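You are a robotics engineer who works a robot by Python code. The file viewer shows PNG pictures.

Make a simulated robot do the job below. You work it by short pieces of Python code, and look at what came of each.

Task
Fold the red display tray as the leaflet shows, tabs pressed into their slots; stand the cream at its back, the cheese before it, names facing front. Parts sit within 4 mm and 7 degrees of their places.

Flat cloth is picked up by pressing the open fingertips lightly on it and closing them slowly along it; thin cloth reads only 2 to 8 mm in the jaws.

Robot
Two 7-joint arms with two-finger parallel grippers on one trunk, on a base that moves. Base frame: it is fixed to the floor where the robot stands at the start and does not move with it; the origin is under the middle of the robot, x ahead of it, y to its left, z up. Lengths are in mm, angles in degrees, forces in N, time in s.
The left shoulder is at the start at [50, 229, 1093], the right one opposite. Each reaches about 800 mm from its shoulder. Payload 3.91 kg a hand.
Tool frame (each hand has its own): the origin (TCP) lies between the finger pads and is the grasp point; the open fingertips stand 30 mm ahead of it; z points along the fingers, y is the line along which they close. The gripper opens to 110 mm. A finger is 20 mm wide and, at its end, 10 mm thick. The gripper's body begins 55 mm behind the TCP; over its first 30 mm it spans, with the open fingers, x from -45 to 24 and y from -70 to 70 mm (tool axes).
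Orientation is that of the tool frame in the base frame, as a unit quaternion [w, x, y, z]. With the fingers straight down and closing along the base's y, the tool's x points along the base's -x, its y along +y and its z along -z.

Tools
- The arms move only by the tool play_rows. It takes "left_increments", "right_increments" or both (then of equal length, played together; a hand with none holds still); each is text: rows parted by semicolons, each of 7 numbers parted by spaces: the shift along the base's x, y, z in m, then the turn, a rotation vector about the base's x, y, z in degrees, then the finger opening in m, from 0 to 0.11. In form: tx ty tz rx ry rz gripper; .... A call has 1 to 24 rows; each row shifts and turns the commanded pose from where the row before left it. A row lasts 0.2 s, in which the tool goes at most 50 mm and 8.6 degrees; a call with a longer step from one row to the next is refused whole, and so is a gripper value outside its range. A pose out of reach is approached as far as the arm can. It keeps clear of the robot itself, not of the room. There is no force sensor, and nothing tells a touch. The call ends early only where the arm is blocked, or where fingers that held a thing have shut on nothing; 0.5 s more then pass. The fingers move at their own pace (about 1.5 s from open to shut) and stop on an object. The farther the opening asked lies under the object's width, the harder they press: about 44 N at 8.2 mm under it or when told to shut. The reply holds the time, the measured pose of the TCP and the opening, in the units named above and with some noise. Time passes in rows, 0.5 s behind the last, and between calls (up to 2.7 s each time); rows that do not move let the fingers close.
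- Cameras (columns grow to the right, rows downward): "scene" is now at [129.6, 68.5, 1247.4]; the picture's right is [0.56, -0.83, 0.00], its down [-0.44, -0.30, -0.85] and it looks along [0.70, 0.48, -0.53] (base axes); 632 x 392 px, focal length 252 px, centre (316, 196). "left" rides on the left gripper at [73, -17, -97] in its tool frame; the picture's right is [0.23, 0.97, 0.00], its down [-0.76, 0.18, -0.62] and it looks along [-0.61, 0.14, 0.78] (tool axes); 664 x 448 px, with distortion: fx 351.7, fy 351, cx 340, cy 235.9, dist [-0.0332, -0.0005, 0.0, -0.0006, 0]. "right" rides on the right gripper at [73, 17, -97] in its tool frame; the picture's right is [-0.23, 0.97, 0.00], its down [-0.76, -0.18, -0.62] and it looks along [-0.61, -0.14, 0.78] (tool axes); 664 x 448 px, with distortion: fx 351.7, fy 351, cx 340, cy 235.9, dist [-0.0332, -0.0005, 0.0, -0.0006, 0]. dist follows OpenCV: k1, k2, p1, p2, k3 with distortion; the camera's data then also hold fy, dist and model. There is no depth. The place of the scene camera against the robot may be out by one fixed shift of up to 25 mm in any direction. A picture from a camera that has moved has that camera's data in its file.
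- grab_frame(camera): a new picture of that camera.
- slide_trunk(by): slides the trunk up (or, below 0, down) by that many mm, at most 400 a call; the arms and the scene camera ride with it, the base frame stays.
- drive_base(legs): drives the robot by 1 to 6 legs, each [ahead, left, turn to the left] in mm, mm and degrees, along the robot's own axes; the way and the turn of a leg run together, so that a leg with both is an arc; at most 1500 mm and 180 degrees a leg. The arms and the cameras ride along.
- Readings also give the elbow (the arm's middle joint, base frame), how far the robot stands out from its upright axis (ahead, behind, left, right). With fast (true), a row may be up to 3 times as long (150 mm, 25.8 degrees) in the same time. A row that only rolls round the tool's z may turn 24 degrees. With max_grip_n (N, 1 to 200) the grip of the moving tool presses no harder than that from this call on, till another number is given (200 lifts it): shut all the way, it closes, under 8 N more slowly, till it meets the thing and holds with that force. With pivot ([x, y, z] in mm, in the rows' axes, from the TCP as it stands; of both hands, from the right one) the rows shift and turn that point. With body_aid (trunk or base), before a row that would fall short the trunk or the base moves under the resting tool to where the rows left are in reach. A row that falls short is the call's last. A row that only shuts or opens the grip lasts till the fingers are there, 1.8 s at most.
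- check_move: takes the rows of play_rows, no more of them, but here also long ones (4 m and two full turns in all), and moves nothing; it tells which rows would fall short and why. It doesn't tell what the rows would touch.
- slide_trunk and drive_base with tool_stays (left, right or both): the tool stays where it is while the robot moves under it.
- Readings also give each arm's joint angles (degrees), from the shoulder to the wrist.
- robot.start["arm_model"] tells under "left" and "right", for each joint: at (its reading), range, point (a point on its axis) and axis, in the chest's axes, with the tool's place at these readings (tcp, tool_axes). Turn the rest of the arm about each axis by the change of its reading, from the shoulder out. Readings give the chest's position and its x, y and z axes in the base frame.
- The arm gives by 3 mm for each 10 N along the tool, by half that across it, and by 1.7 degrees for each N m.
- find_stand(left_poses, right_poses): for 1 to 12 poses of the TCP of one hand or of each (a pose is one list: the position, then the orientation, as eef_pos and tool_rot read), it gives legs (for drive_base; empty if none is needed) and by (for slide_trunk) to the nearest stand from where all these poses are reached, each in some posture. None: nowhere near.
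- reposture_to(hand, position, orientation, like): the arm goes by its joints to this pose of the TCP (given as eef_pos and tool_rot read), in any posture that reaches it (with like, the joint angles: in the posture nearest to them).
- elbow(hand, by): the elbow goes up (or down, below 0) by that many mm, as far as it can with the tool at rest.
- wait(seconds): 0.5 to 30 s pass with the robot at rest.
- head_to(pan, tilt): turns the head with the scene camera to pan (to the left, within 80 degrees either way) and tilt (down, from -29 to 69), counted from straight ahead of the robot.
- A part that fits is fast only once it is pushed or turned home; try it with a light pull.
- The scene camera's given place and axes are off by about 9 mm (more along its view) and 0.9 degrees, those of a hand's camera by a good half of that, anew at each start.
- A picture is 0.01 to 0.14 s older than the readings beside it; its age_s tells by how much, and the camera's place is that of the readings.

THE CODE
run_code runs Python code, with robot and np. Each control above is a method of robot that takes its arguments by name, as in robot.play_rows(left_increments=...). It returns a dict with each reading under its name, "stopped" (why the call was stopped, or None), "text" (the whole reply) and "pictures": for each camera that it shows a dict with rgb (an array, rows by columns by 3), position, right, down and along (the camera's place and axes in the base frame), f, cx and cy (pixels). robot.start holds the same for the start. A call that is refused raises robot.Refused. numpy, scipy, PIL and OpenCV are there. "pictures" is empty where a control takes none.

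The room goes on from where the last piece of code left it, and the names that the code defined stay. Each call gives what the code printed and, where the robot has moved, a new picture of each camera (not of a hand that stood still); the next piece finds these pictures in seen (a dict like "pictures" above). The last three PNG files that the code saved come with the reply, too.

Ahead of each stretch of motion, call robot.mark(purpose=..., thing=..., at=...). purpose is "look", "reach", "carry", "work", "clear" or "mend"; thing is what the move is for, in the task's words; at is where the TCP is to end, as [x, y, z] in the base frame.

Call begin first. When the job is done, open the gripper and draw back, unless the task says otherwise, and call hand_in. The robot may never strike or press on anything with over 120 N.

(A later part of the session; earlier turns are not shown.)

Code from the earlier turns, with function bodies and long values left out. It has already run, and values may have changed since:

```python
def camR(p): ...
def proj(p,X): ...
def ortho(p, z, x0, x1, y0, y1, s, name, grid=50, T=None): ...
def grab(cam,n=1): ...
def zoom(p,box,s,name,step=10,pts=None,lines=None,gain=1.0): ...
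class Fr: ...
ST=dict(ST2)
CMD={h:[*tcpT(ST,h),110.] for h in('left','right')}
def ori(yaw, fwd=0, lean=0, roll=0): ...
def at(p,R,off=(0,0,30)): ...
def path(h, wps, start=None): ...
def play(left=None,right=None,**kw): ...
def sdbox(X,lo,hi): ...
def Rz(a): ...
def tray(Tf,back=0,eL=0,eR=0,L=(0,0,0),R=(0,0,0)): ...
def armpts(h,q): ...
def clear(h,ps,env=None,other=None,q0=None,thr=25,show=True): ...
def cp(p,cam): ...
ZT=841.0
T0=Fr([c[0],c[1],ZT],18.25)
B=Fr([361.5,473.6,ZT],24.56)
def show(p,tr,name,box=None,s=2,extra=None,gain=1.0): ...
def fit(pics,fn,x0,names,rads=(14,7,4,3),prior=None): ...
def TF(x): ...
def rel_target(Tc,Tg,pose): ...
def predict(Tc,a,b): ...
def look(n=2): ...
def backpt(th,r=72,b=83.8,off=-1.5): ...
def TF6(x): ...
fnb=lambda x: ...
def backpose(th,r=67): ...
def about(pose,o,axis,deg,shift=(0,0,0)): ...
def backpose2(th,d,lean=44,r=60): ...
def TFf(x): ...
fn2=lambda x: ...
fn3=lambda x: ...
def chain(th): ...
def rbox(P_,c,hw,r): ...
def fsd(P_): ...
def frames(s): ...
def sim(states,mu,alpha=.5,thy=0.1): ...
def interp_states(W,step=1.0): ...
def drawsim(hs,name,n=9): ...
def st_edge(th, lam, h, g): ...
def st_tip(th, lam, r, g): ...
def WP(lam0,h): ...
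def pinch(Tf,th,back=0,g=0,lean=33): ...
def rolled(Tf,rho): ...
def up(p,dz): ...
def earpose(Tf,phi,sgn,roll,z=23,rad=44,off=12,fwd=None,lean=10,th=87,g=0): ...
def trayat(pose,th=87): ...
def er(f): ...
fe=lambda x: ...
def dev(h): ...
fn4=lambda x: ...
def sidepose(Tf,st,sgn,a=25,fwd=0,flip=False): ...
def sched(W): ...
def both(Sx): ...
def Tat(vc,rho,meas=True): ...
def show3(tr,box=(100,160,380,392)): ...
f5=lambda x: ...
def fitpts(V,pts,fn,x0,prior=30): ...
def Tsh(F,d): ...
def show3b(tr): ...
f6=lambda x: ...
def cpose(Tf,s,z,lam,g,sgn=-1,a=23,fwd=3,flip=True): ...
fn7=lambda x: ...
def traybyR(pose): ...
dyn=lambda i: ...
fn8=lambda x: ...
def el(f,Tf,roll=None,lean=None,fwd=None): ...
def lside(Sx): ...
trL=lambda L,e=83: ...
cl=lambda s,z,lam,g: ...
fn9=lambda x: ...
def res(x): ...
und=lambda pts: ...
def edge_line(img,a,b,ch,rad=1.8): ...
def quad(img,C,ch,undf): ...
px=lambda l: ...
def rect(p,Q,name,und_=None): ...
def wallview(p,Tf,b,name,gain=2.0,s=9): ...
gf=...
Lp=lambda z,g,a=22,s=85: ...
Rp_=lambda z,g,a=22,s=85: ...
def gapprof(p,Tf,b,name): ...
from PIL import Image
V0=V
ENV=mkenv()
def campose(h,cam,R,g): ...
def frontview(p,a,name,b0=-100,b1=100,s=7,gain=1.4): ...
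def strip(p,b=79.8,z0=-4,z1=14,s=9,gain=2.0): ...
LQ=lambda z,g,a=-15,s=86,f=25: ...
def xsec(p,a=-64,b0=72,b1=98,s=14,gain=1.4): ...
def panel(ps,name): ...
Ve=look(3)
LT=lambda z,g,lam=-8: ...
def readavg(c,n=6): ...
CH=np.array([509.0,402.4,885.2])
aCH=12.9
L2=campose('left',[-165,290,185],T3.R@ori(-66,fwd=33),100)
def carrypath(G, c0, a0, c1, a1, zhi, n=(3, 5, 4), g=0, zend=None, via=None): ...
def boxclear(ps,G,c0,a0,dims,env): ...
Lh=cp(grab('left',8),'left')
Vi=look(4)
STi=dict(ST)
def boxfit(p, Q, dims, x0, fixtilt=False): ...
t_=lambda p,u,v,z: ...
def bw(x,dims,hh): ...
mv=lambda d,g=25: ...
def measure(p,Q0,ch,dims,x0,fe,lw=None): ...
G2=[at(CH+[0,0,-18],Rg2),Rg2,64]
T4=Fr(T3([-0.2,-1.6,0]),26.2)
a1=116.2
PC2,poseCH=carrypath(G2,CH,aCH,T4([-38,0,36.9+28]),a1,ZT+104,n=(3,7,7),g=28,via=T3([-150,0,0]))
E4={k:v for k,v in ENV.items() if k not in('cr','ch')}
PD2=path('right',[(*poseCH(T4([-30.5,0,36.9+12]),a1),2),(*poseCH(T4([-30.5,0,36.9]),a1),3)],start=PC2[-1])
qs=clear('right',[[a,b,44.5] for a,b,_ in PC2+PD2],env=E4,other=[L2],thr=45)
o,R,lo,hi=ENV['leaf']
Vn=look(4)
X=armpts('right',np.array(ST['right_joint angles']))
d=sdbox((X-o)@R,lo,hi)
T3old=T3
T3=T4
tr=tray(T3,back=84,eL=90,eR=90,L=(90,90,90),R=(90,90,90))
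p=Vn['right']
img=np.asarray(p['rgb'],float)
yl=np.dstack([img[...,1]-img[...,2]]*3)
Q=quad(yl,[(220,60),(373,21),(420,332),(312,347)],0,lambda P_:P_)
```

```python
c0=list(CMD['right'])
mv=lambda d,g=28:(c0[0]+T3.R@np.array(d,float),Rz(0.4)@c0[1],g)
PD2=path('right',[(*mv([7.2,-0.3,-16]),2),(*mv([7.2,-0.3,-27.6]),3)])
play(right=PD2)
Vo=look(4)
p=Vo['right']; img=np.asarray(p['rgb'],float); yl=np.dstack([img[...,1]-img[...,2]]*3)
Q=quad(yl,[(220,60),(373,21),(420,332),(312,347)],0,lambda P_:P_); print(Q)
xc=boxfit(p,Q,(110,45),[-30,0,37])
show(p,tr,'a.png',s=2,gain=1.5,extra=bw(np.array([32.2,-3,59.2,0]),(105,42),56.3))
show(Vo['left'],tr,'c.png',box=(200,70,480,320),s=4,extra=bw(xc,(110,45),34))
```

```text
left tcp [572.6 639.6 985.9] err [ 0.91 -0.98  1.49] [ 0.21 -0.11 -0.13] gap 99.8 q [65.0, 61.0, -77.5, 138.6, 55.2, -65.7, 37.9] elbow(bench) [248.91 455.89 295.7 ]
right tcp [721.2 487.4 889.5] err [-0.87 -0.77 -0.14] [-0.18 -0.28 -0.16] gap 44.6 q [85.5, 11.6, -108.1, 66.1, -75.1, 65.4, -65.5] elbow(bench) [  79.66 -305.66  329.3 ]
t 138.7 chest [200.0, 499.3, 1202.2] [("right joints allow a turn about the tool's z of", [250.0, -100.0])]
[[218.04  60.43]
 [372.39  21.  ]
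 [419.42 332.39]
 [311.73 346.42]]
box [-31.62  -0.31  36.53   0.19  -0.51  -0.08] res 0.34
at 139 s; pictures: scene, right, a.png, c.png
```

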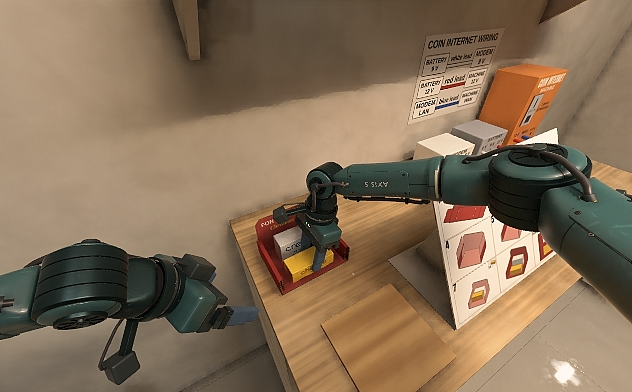

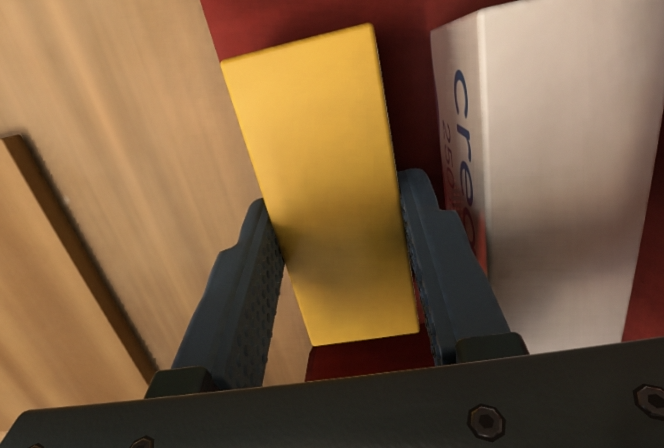

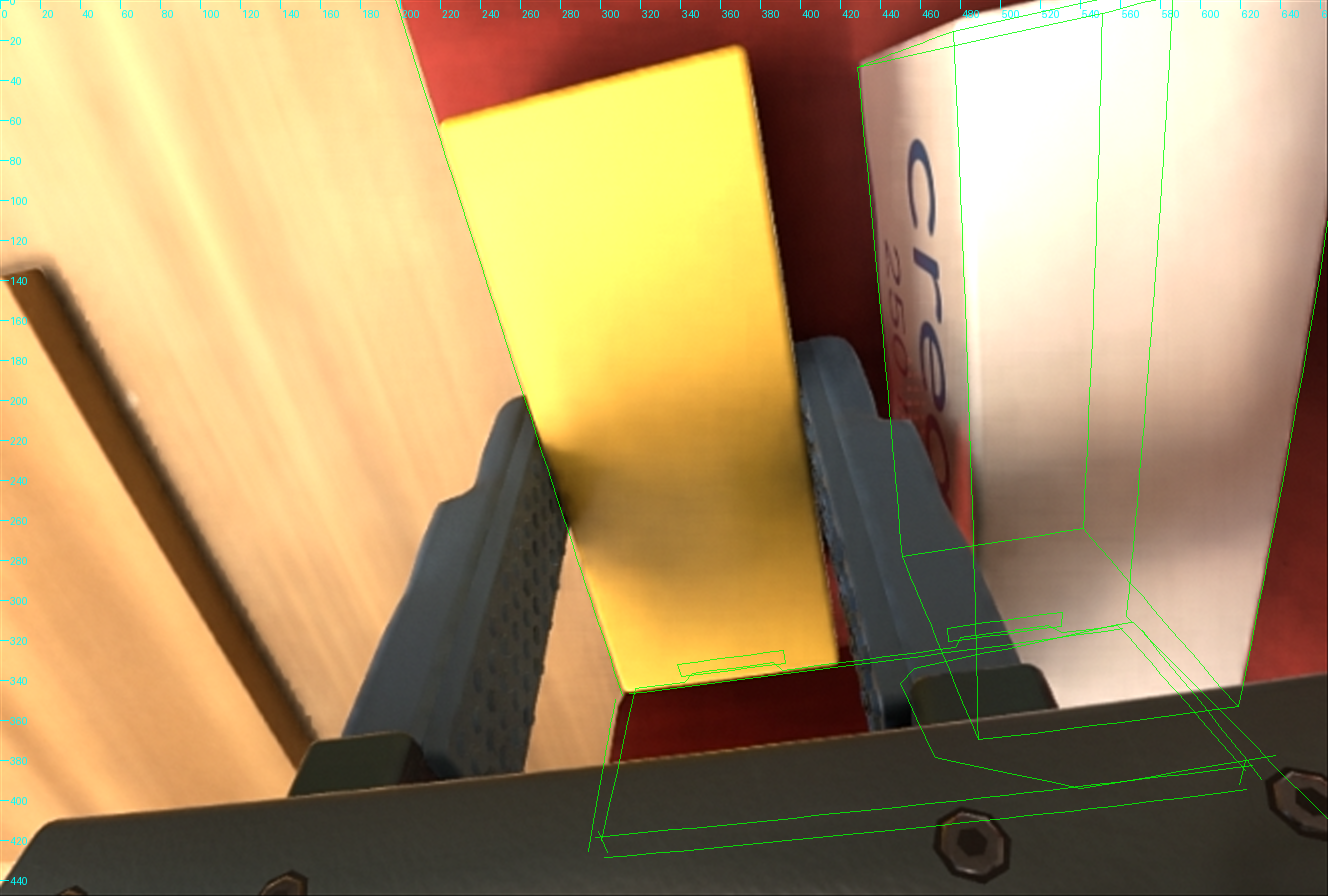

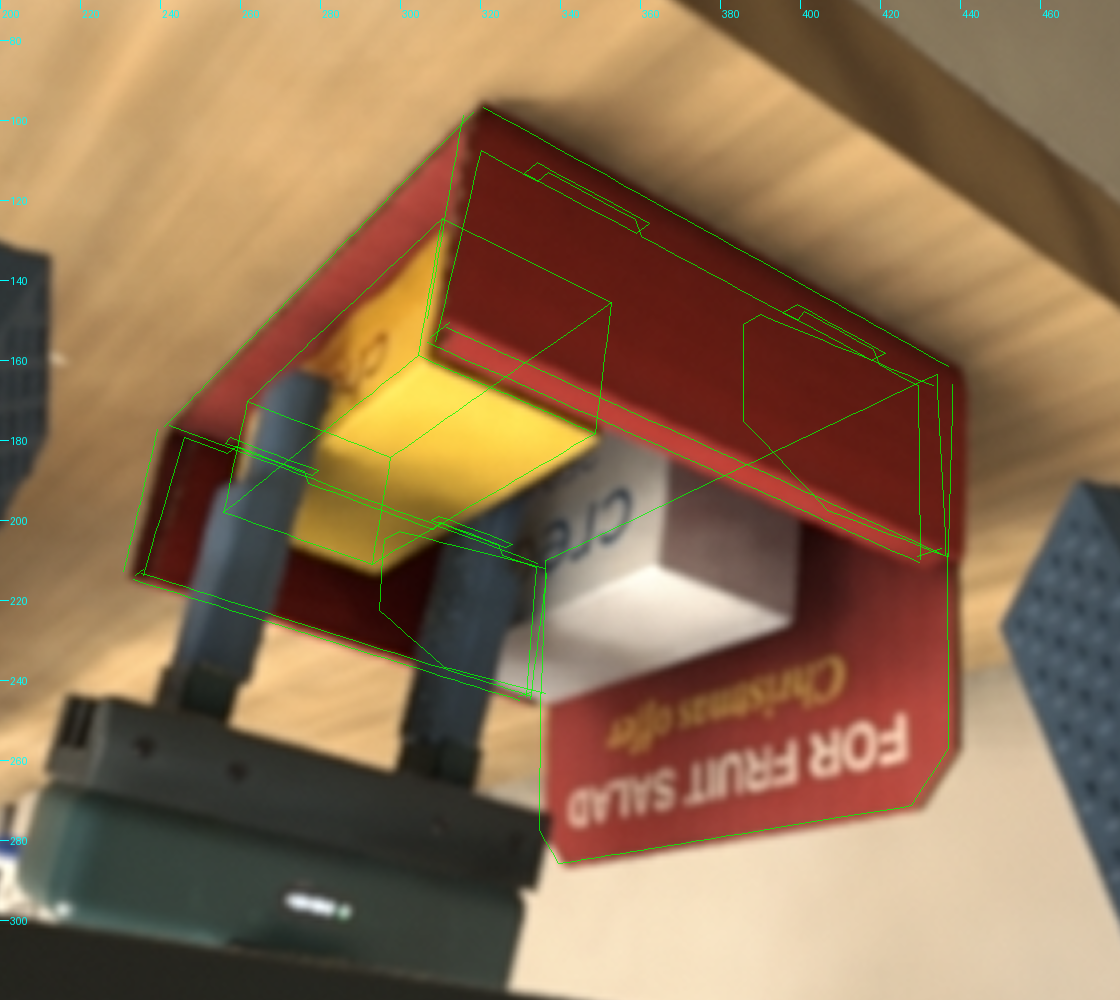

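```python
print('cream bottom corner',t_(p,430.5,31,2.9),'front edge',t_(p,201,3,2.9),t_(p,218,55,2.9))
c0=list(CMD['right']); e_=[c0[0]+T3.R@[1.0,-0.6,-0.9],c0[1],28]
play(right=[e_])
op=[e_[0],e_[1],49.5]
Rend=ori(112,fwd=12,roll=180)
PE=path('right',[(e_[0]+T3.R@[-0.5,0,28],e_[1],49.5,3),(e_[0]+T3.R@[-5,0,65],e_[1],55,2),(at(T3([-45,-8,150]),Rend),Rend,100,4)],start=op)
E4['ch']=(T4([-30.8,-1,36.9]),T4.R,(-22.3,-55,-34),(22.3,55,0))
clear('right',PE,env=E4,other=[L2],thr=30)
robot.mark(purpose='clear',thing='cheese',at=[float(x) for x in PE[-1][0]])
play(right=[op])
Vp=look(2)
if ST['right_finger_gap']>47.5: play(right=PE)
Vq=look(6)
show(Vq['right'],None,'a.png',s=2,gain=1.4)
show(Vq['left'],None,'b.png',box=(200,70,480,320),s=4)
zoom(Vq['scene'],(245,190,360,300),9,'c.png',gain=1.2)
```

```text
cream bottom corner [11.88 50.17  2.9 ] front edge [-65.64  76.1    2.9 ] [-65.49  58.92   2.9 ]
left tcp [572.5 639.6 985.8] err [ 0.81 -0.98  1.39] [ 0.21 -0.11 -0.13] gap 99.8 q [65.0, 61.0, -77.5, 138.5, 55.1, -65.7, 37.9] elbow(bench) [248.91 455.89 295.7 ]
right tcp [724.4 487.6 889.2] err [ 1.16 -0.48  0.46] [ 0.1  -0.05 -0.06] gap 44.6 q [85.2, 11.4, -107.9, 65.1, -74.7, 65.7, -66.3] elbow(bench) [  80.88 -302.27  329.  ]
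t 139.5 chest [199.8, 499.3, 1202.2] [("right joints allow a turn about the tool's z of", [250.0, -100.0])]
right steps [19.9  1.2] ikerr 0.3 q end [  98.97   17.97 -103.24   76.74  -69.12   75.07  -56.35] 
  near: {('finger', 'bench'): (22.5, 0), ('finger', 'base'): (19.5, 0), ('finger', 'cr'): (1.8, 0), ('finger', 'ch'): (1.5, 0), ('arm', 'leaf'): (10.6, 0)}
left tcp [572.5 639.5 985.9] err [ 0.81 -1.08  1.49] [ 0.21 -0.11 -0.13] gap 99.8 q [65.0, 61.0, -77.5, 138.5, 55.2, -65.7, 37.9] elbow(bench) [248.91 455.89 295.7 ]
right tcp [724.1 487.6 888.7] err [ 0.86 -0.48 -0.04] [ 0.1  -0.05 -0.06] gap 49.5 q [85.1, 11.4, -107.9, 65.0, -74.7, 65.7, -66.3] elbow(bench) [  80.88 -302.27  329.  ]
t 139.8 chest [199.9, 499.3, 1202.1] [("right joints allow a turn about the tool's z of", [250.0, -100.0])]
left tcp [572.6 639.6 985.8] err [ 0.91 -0.98  1.39] [ 0.21 -0.11 -0.13] gap 99.8 q [65.1, 61.0, -77.5, 138.6, 55.2, -65.8, 37.9] elbow(bench) [248.91 455.89 295.7 ]
right tcp [ 712.   472.9 1018.9] err [-0.32 -1.91 -1.44] [ 0.07  0.01 -0.12] gap 100.6 q [99.5, 18.3, -104.2, 77.4, -68.6, 74.3, -56.2] elbow(bench) [  58.52 -333.39  408.3 ]
t 142.2 chest [200.0, 499.3, 1201.9] [("right joints allow a turn about the tool's z of", [250.0, -110.0])]
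at 142 s; pictures: scene, right, a.png, b.png, c.png
```

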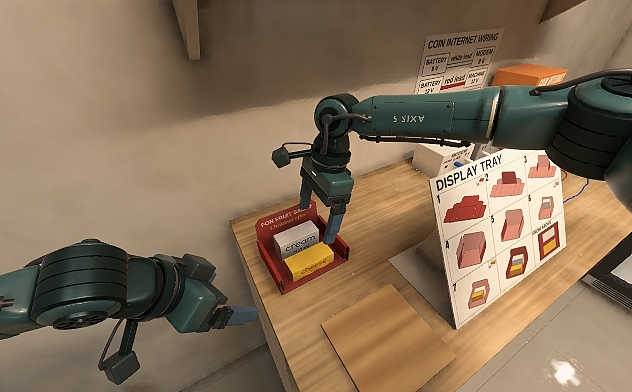

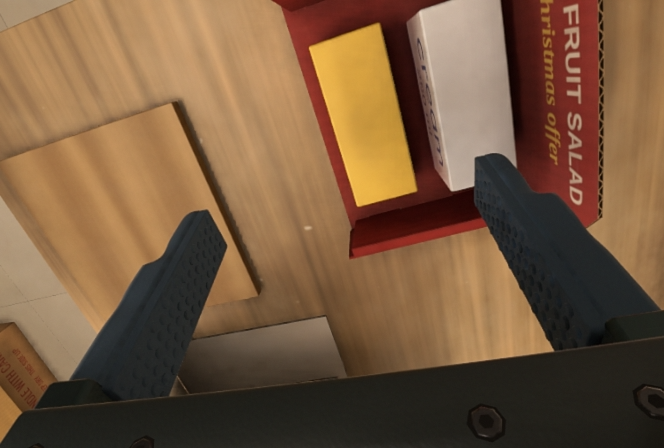

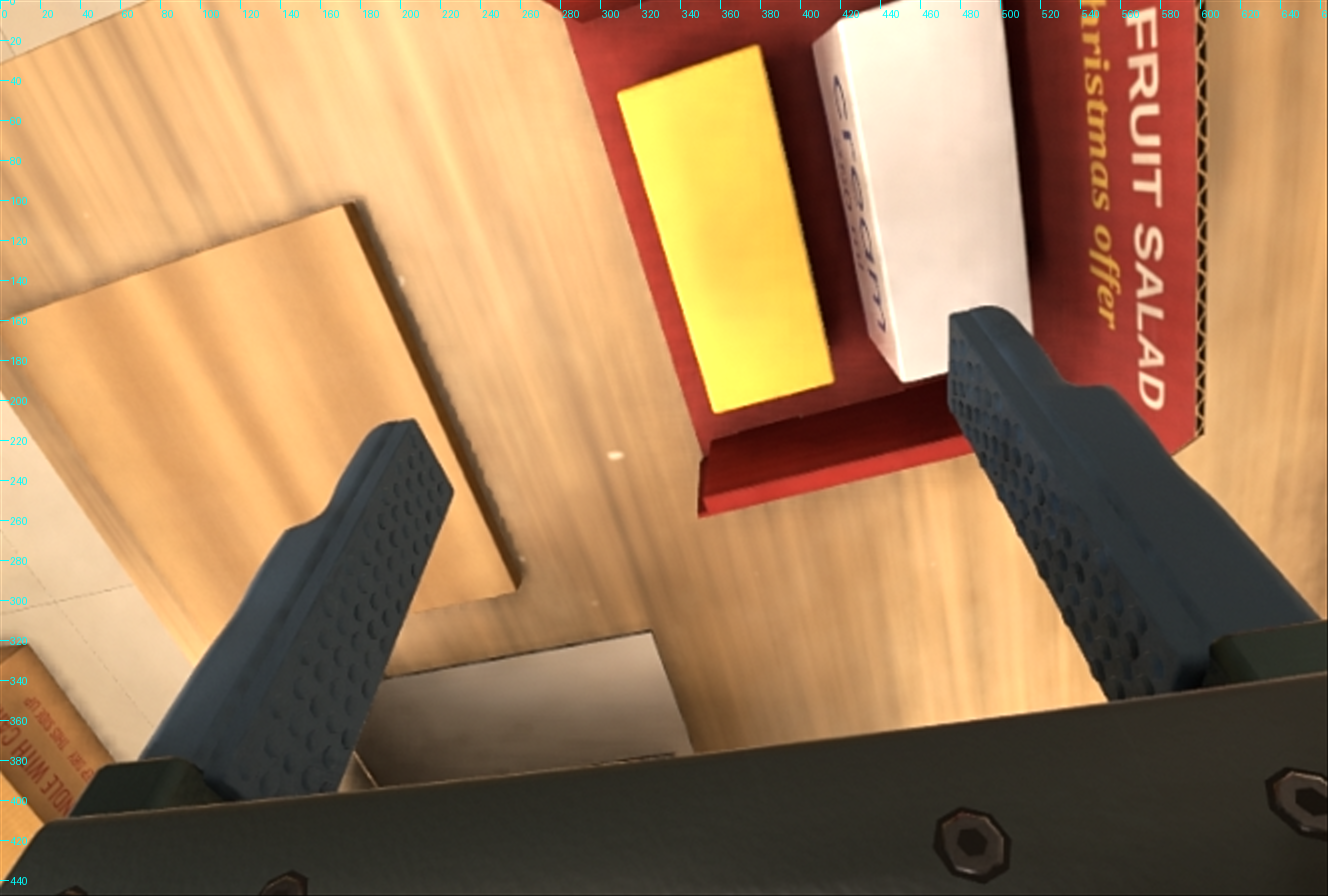

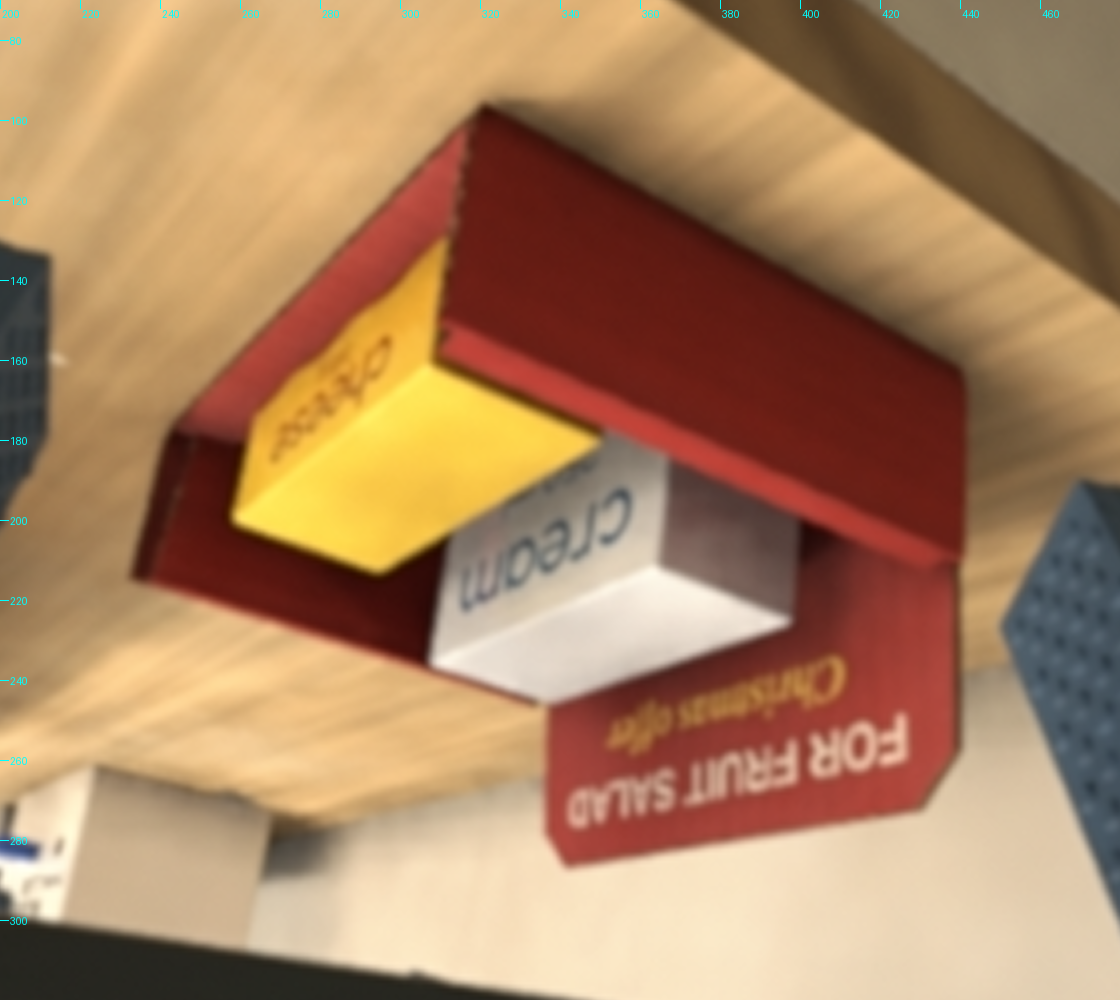

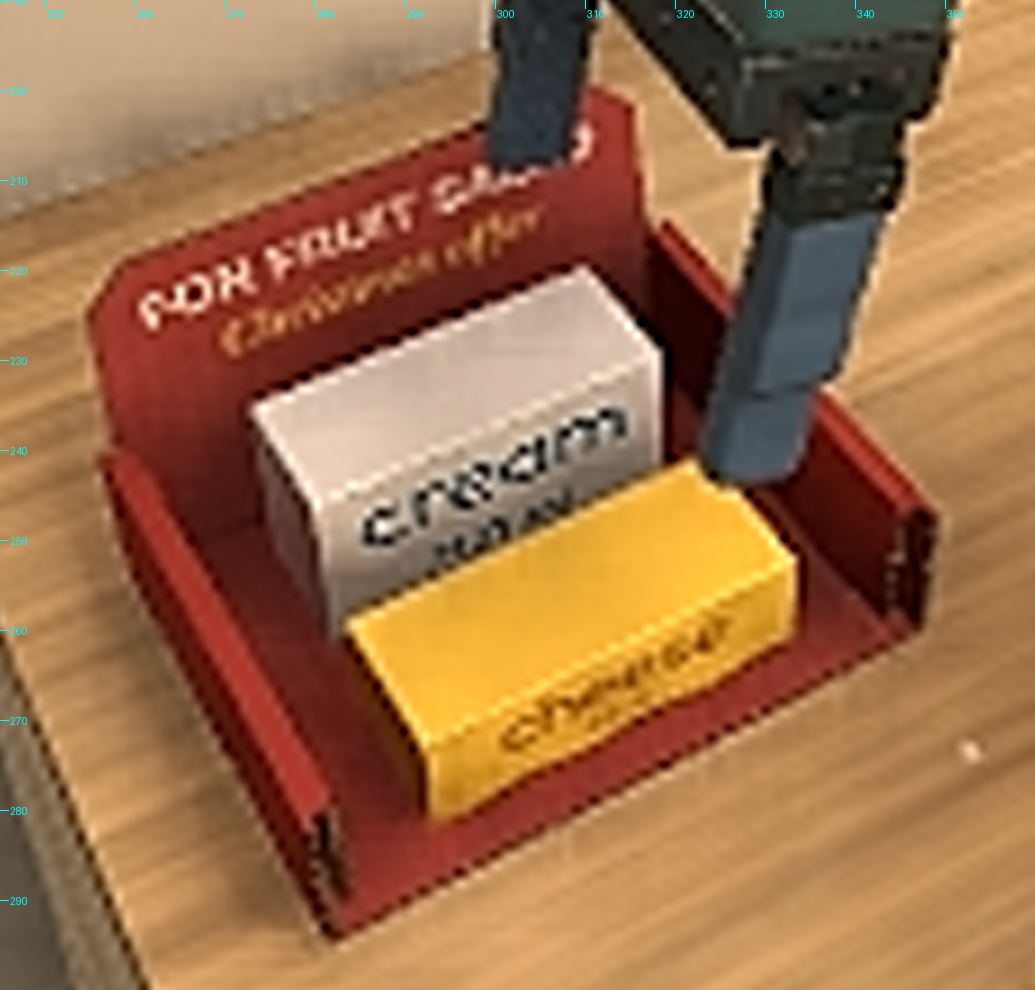

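```python
p=Vq['right']; img=np.asarray(p['rgb'],float)
Q=quad(img,[(308,46),(379,22),(417,191),(357,207)],1,lambda P_:P_); X=np.array([t_(p,*q,36.9) for q in Q])
e=edge_line(img,(284,14),(351,220),1,3); F=np.array([t_(p,*q,2.9) for q in e]); k=np.polyfit(F[:,1],F[:,0],1)
bl=t_(p,300,8,2.9)[1]; br=t_(p,385,211,2.9)[1]; da=k[1]+66.5; db=(bl+br)/2
print('front edge',k[1].round(1),'yaw',-np.degrees(k[0]).round(2),'walls',bl.round(1),br.round(1))
d=(X[0]+X[1]-X[2]-X[3]); print('cheese',X.mean(0)[:2]-[da,db],'yaw',np.degrees(np.arctan2(-d[0],d[1])).round(2),'target -30.5,0')
A=t_(p,406.5,22,2.9); C=t_(p,450,192,59.2); D=t_(p,503,30,59.2); D2=t_(p,515,150,59.2); print(A,C,D,D2)
print('cream',np.array([((A[0]+C[0])/2+(D[0]+D2[0])/2)/2-da,(A[1]+C[1])/2-db]),'yaw',np.degrees(np.arctan2(C[0]-A[0],A[1]-C[1])).round(2),'target 31.8,0')
top=np.mean([t_(p,600.5,v,104.3) for v in(20,100,180)],0); print('back top',top,'lean',np.degrees(np.arcsin((top[0]-da-67)/103)).round(1))
x=fit([Vq['scene']],fn9,[364.5,-128,26,0,84],['base','back'],rads=(5,3,3),prior=[3,3,3,.3,5])
print('tray moved',np.linalg.norm((T4.o-T0.o)[:2]).round(1),'turned',T4.ang-T0.ang)
ortho(p,2.9,-90,90,-110,110,5,'a.png',grid=10,T=T3)
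Image.fromarray(strip(p,b=-79.8+db,z0=-10,z1=16,gain=3)).save('b.png')
```

```text
front edge -67.0 yaw 0.22 walls 79.2 -79.4
cheese [-30.23  -1.36] yaw 0.24 target -30.5,0
[11.11 50.56  2.9 ] [ 10.28 -54.08  59.2 ] [52.22 29.42 59.2 ] [ 52.53 -37.68  59.2 ]
cream [32.05 -1.65] yaw -0.46 target 31.8,0
back top [ 76.07 -11.8  104.3 ] lean 5.3
fit [ 364.24 -126.78   25.8     0.     83.87] n [126] med 0.28
tray moved 44.0 turned 7.949999999999999
at 142 s; pictures: a.png, b.png
```

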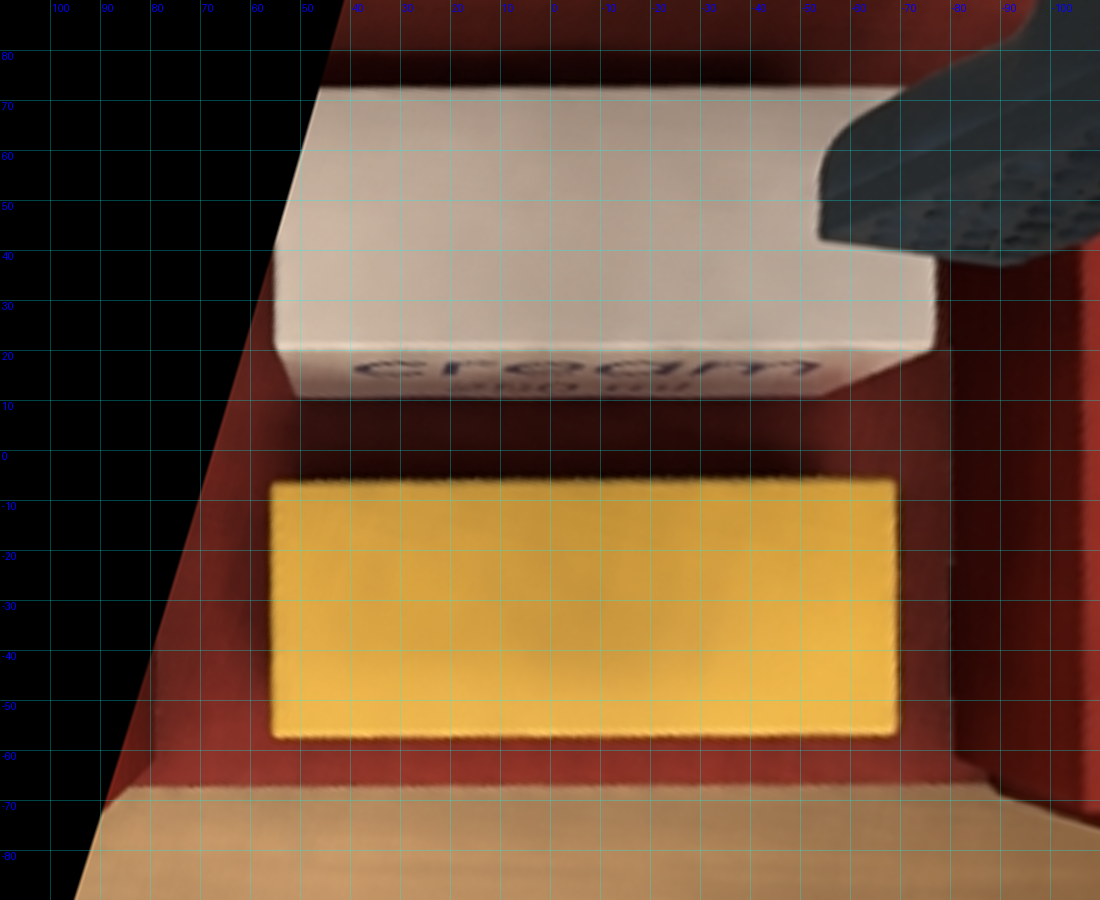

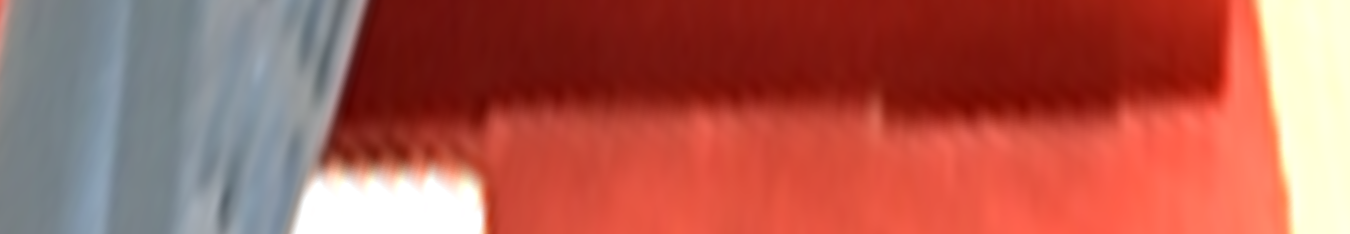

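```python
Rf=ori(100,fwd=12,roll=180); fin=[at(T3([-175,-45,190]),Rf),Rf,105]
PF=path('right',[(*fin,5)])
clear('right',PF,env=E4,other=[L2],thr=45)
robot.mark(purpose='clear',thing='red display tray',at=[float(x) for x in fin[0]])
play(right=PF)
Vr=look(4)
x=fit([Vr['scene']],fn9,[364.5,-128,26,0,84],['base','back'],rads=(5,3,3),prior=[3,3,3,.3,5])
zoom(Vr['scene'],(245,190,360,300),9,'c.png',gain=1.2)
```

```text
right steps [35.2  2.4] ikerr 0.0 q end [ 110.22   42.54 -106.1   111.83  -70.18   72.66  -34.44] 
  near: {}
left tcp [572.5 639.6 985.8] err [ 0.81 -0.98  1.39] [ 0.21 -0.11 -0.13] gap 99.8 q [65.0, 61.0, -77.5, 138.5, 55.2, -65.7, 37.9] elbow(bench) [248.91 455.89 295.7 ]
right tcp [ 611.2  382.6 1059.5] err [ 0.45 -1.25 -0.84] [0.05 0.09 0.04] gap 103.7 q [110.1, 42.9, -106.4, 112.2, -70.4, 72.4, -34.4] elbow(bench) [ -54.41 -411.62  440.1 ]
t 143.7 chest [200.0, 499.3, 1202.2] [("right joints allow a turn about the tool's z of", [230.0, -140.0])]
fit [ 364.37 -126.35   25.82    0.01   84.04] n [128] med 0.2
at 144 s; pictures: scene, right, c.png
```

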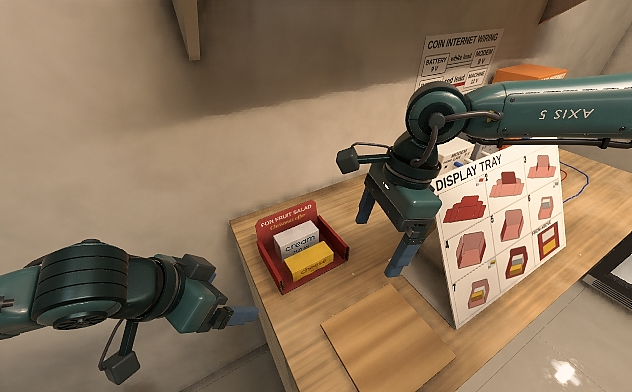

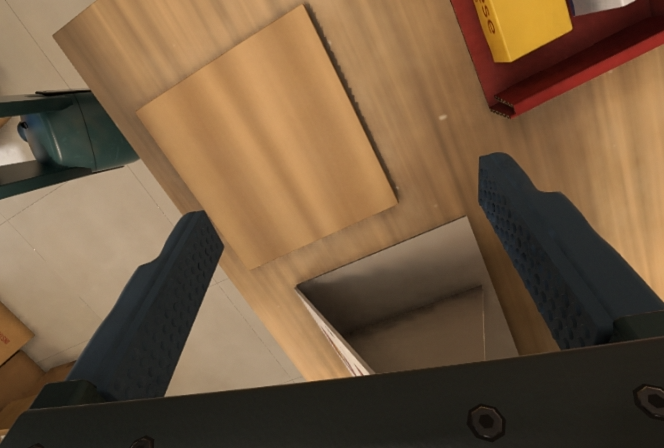

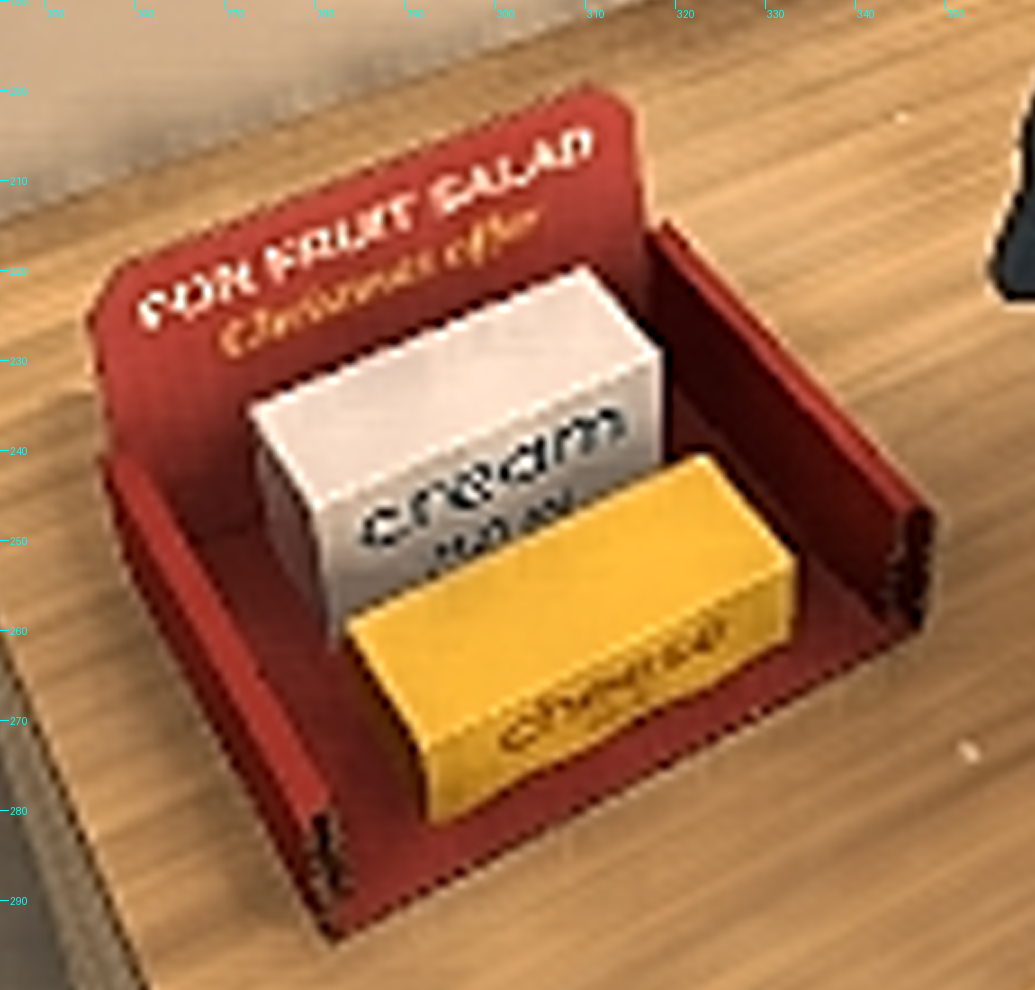

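```python
p=cp(grab('right',8),'right')
frontview(p,-64.3,'a.png',b0=-102,b1=-66,s=13,gain=2.5)
for nm,pp,b in(('right wall, left cam',Ve['left'],-79.8),('right wall, left cam 2',Lh,-79.8),('left wall on rim',V0['right'],79.8)):
    T3=T3old; im=strip(pp,b=b,z0=-6,z1=16,gain=1).astype(float)[...,0]; T3=T4
    z_=np.arange(16,-6,-1/9); a_=np.arange(75,-75,-1/9); out=[]
    for lo,hi in((53,59),(30,44)):
        v=im[:,(a_>lo)&(a_<hi)].mean(1); g=np.gradient(gf(v,2)); m=(z_>0)&(z_<7.5)
        if b>0 and lo==53: v=im[:,(a_>-15)&(a_<15)].mean(1); g=-np.gradient(gf(v,2))
        out.append(z_[m][g[m].argmax()])
    print(nm,'tab length showing %.1f mm'%(out[0]-out[1]))
```

```text
right wall, left cam tab length showing -0.8 mm
right wall, left cam 2 tab length showing 1.4 mm
left wall on rim tab length showing 3.1 mm
at 144 s; pictures: a.png
```

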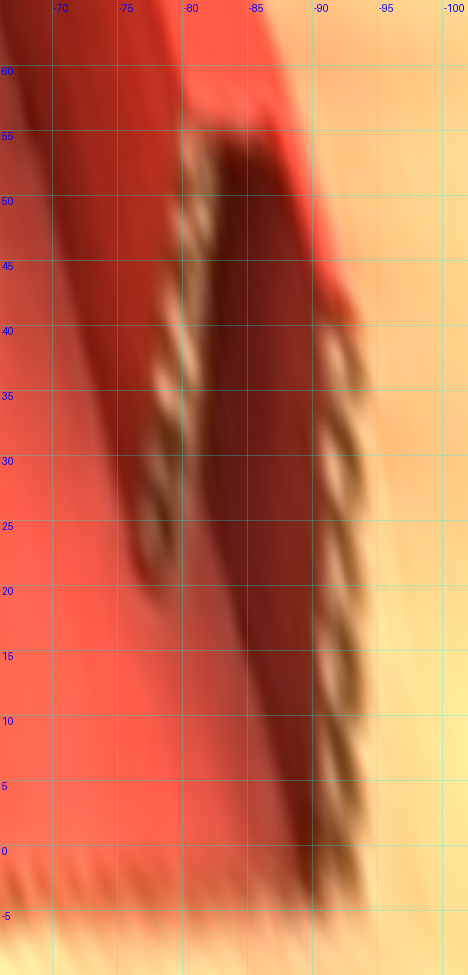

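Request:
hand_in()

```text
Handed in.
```

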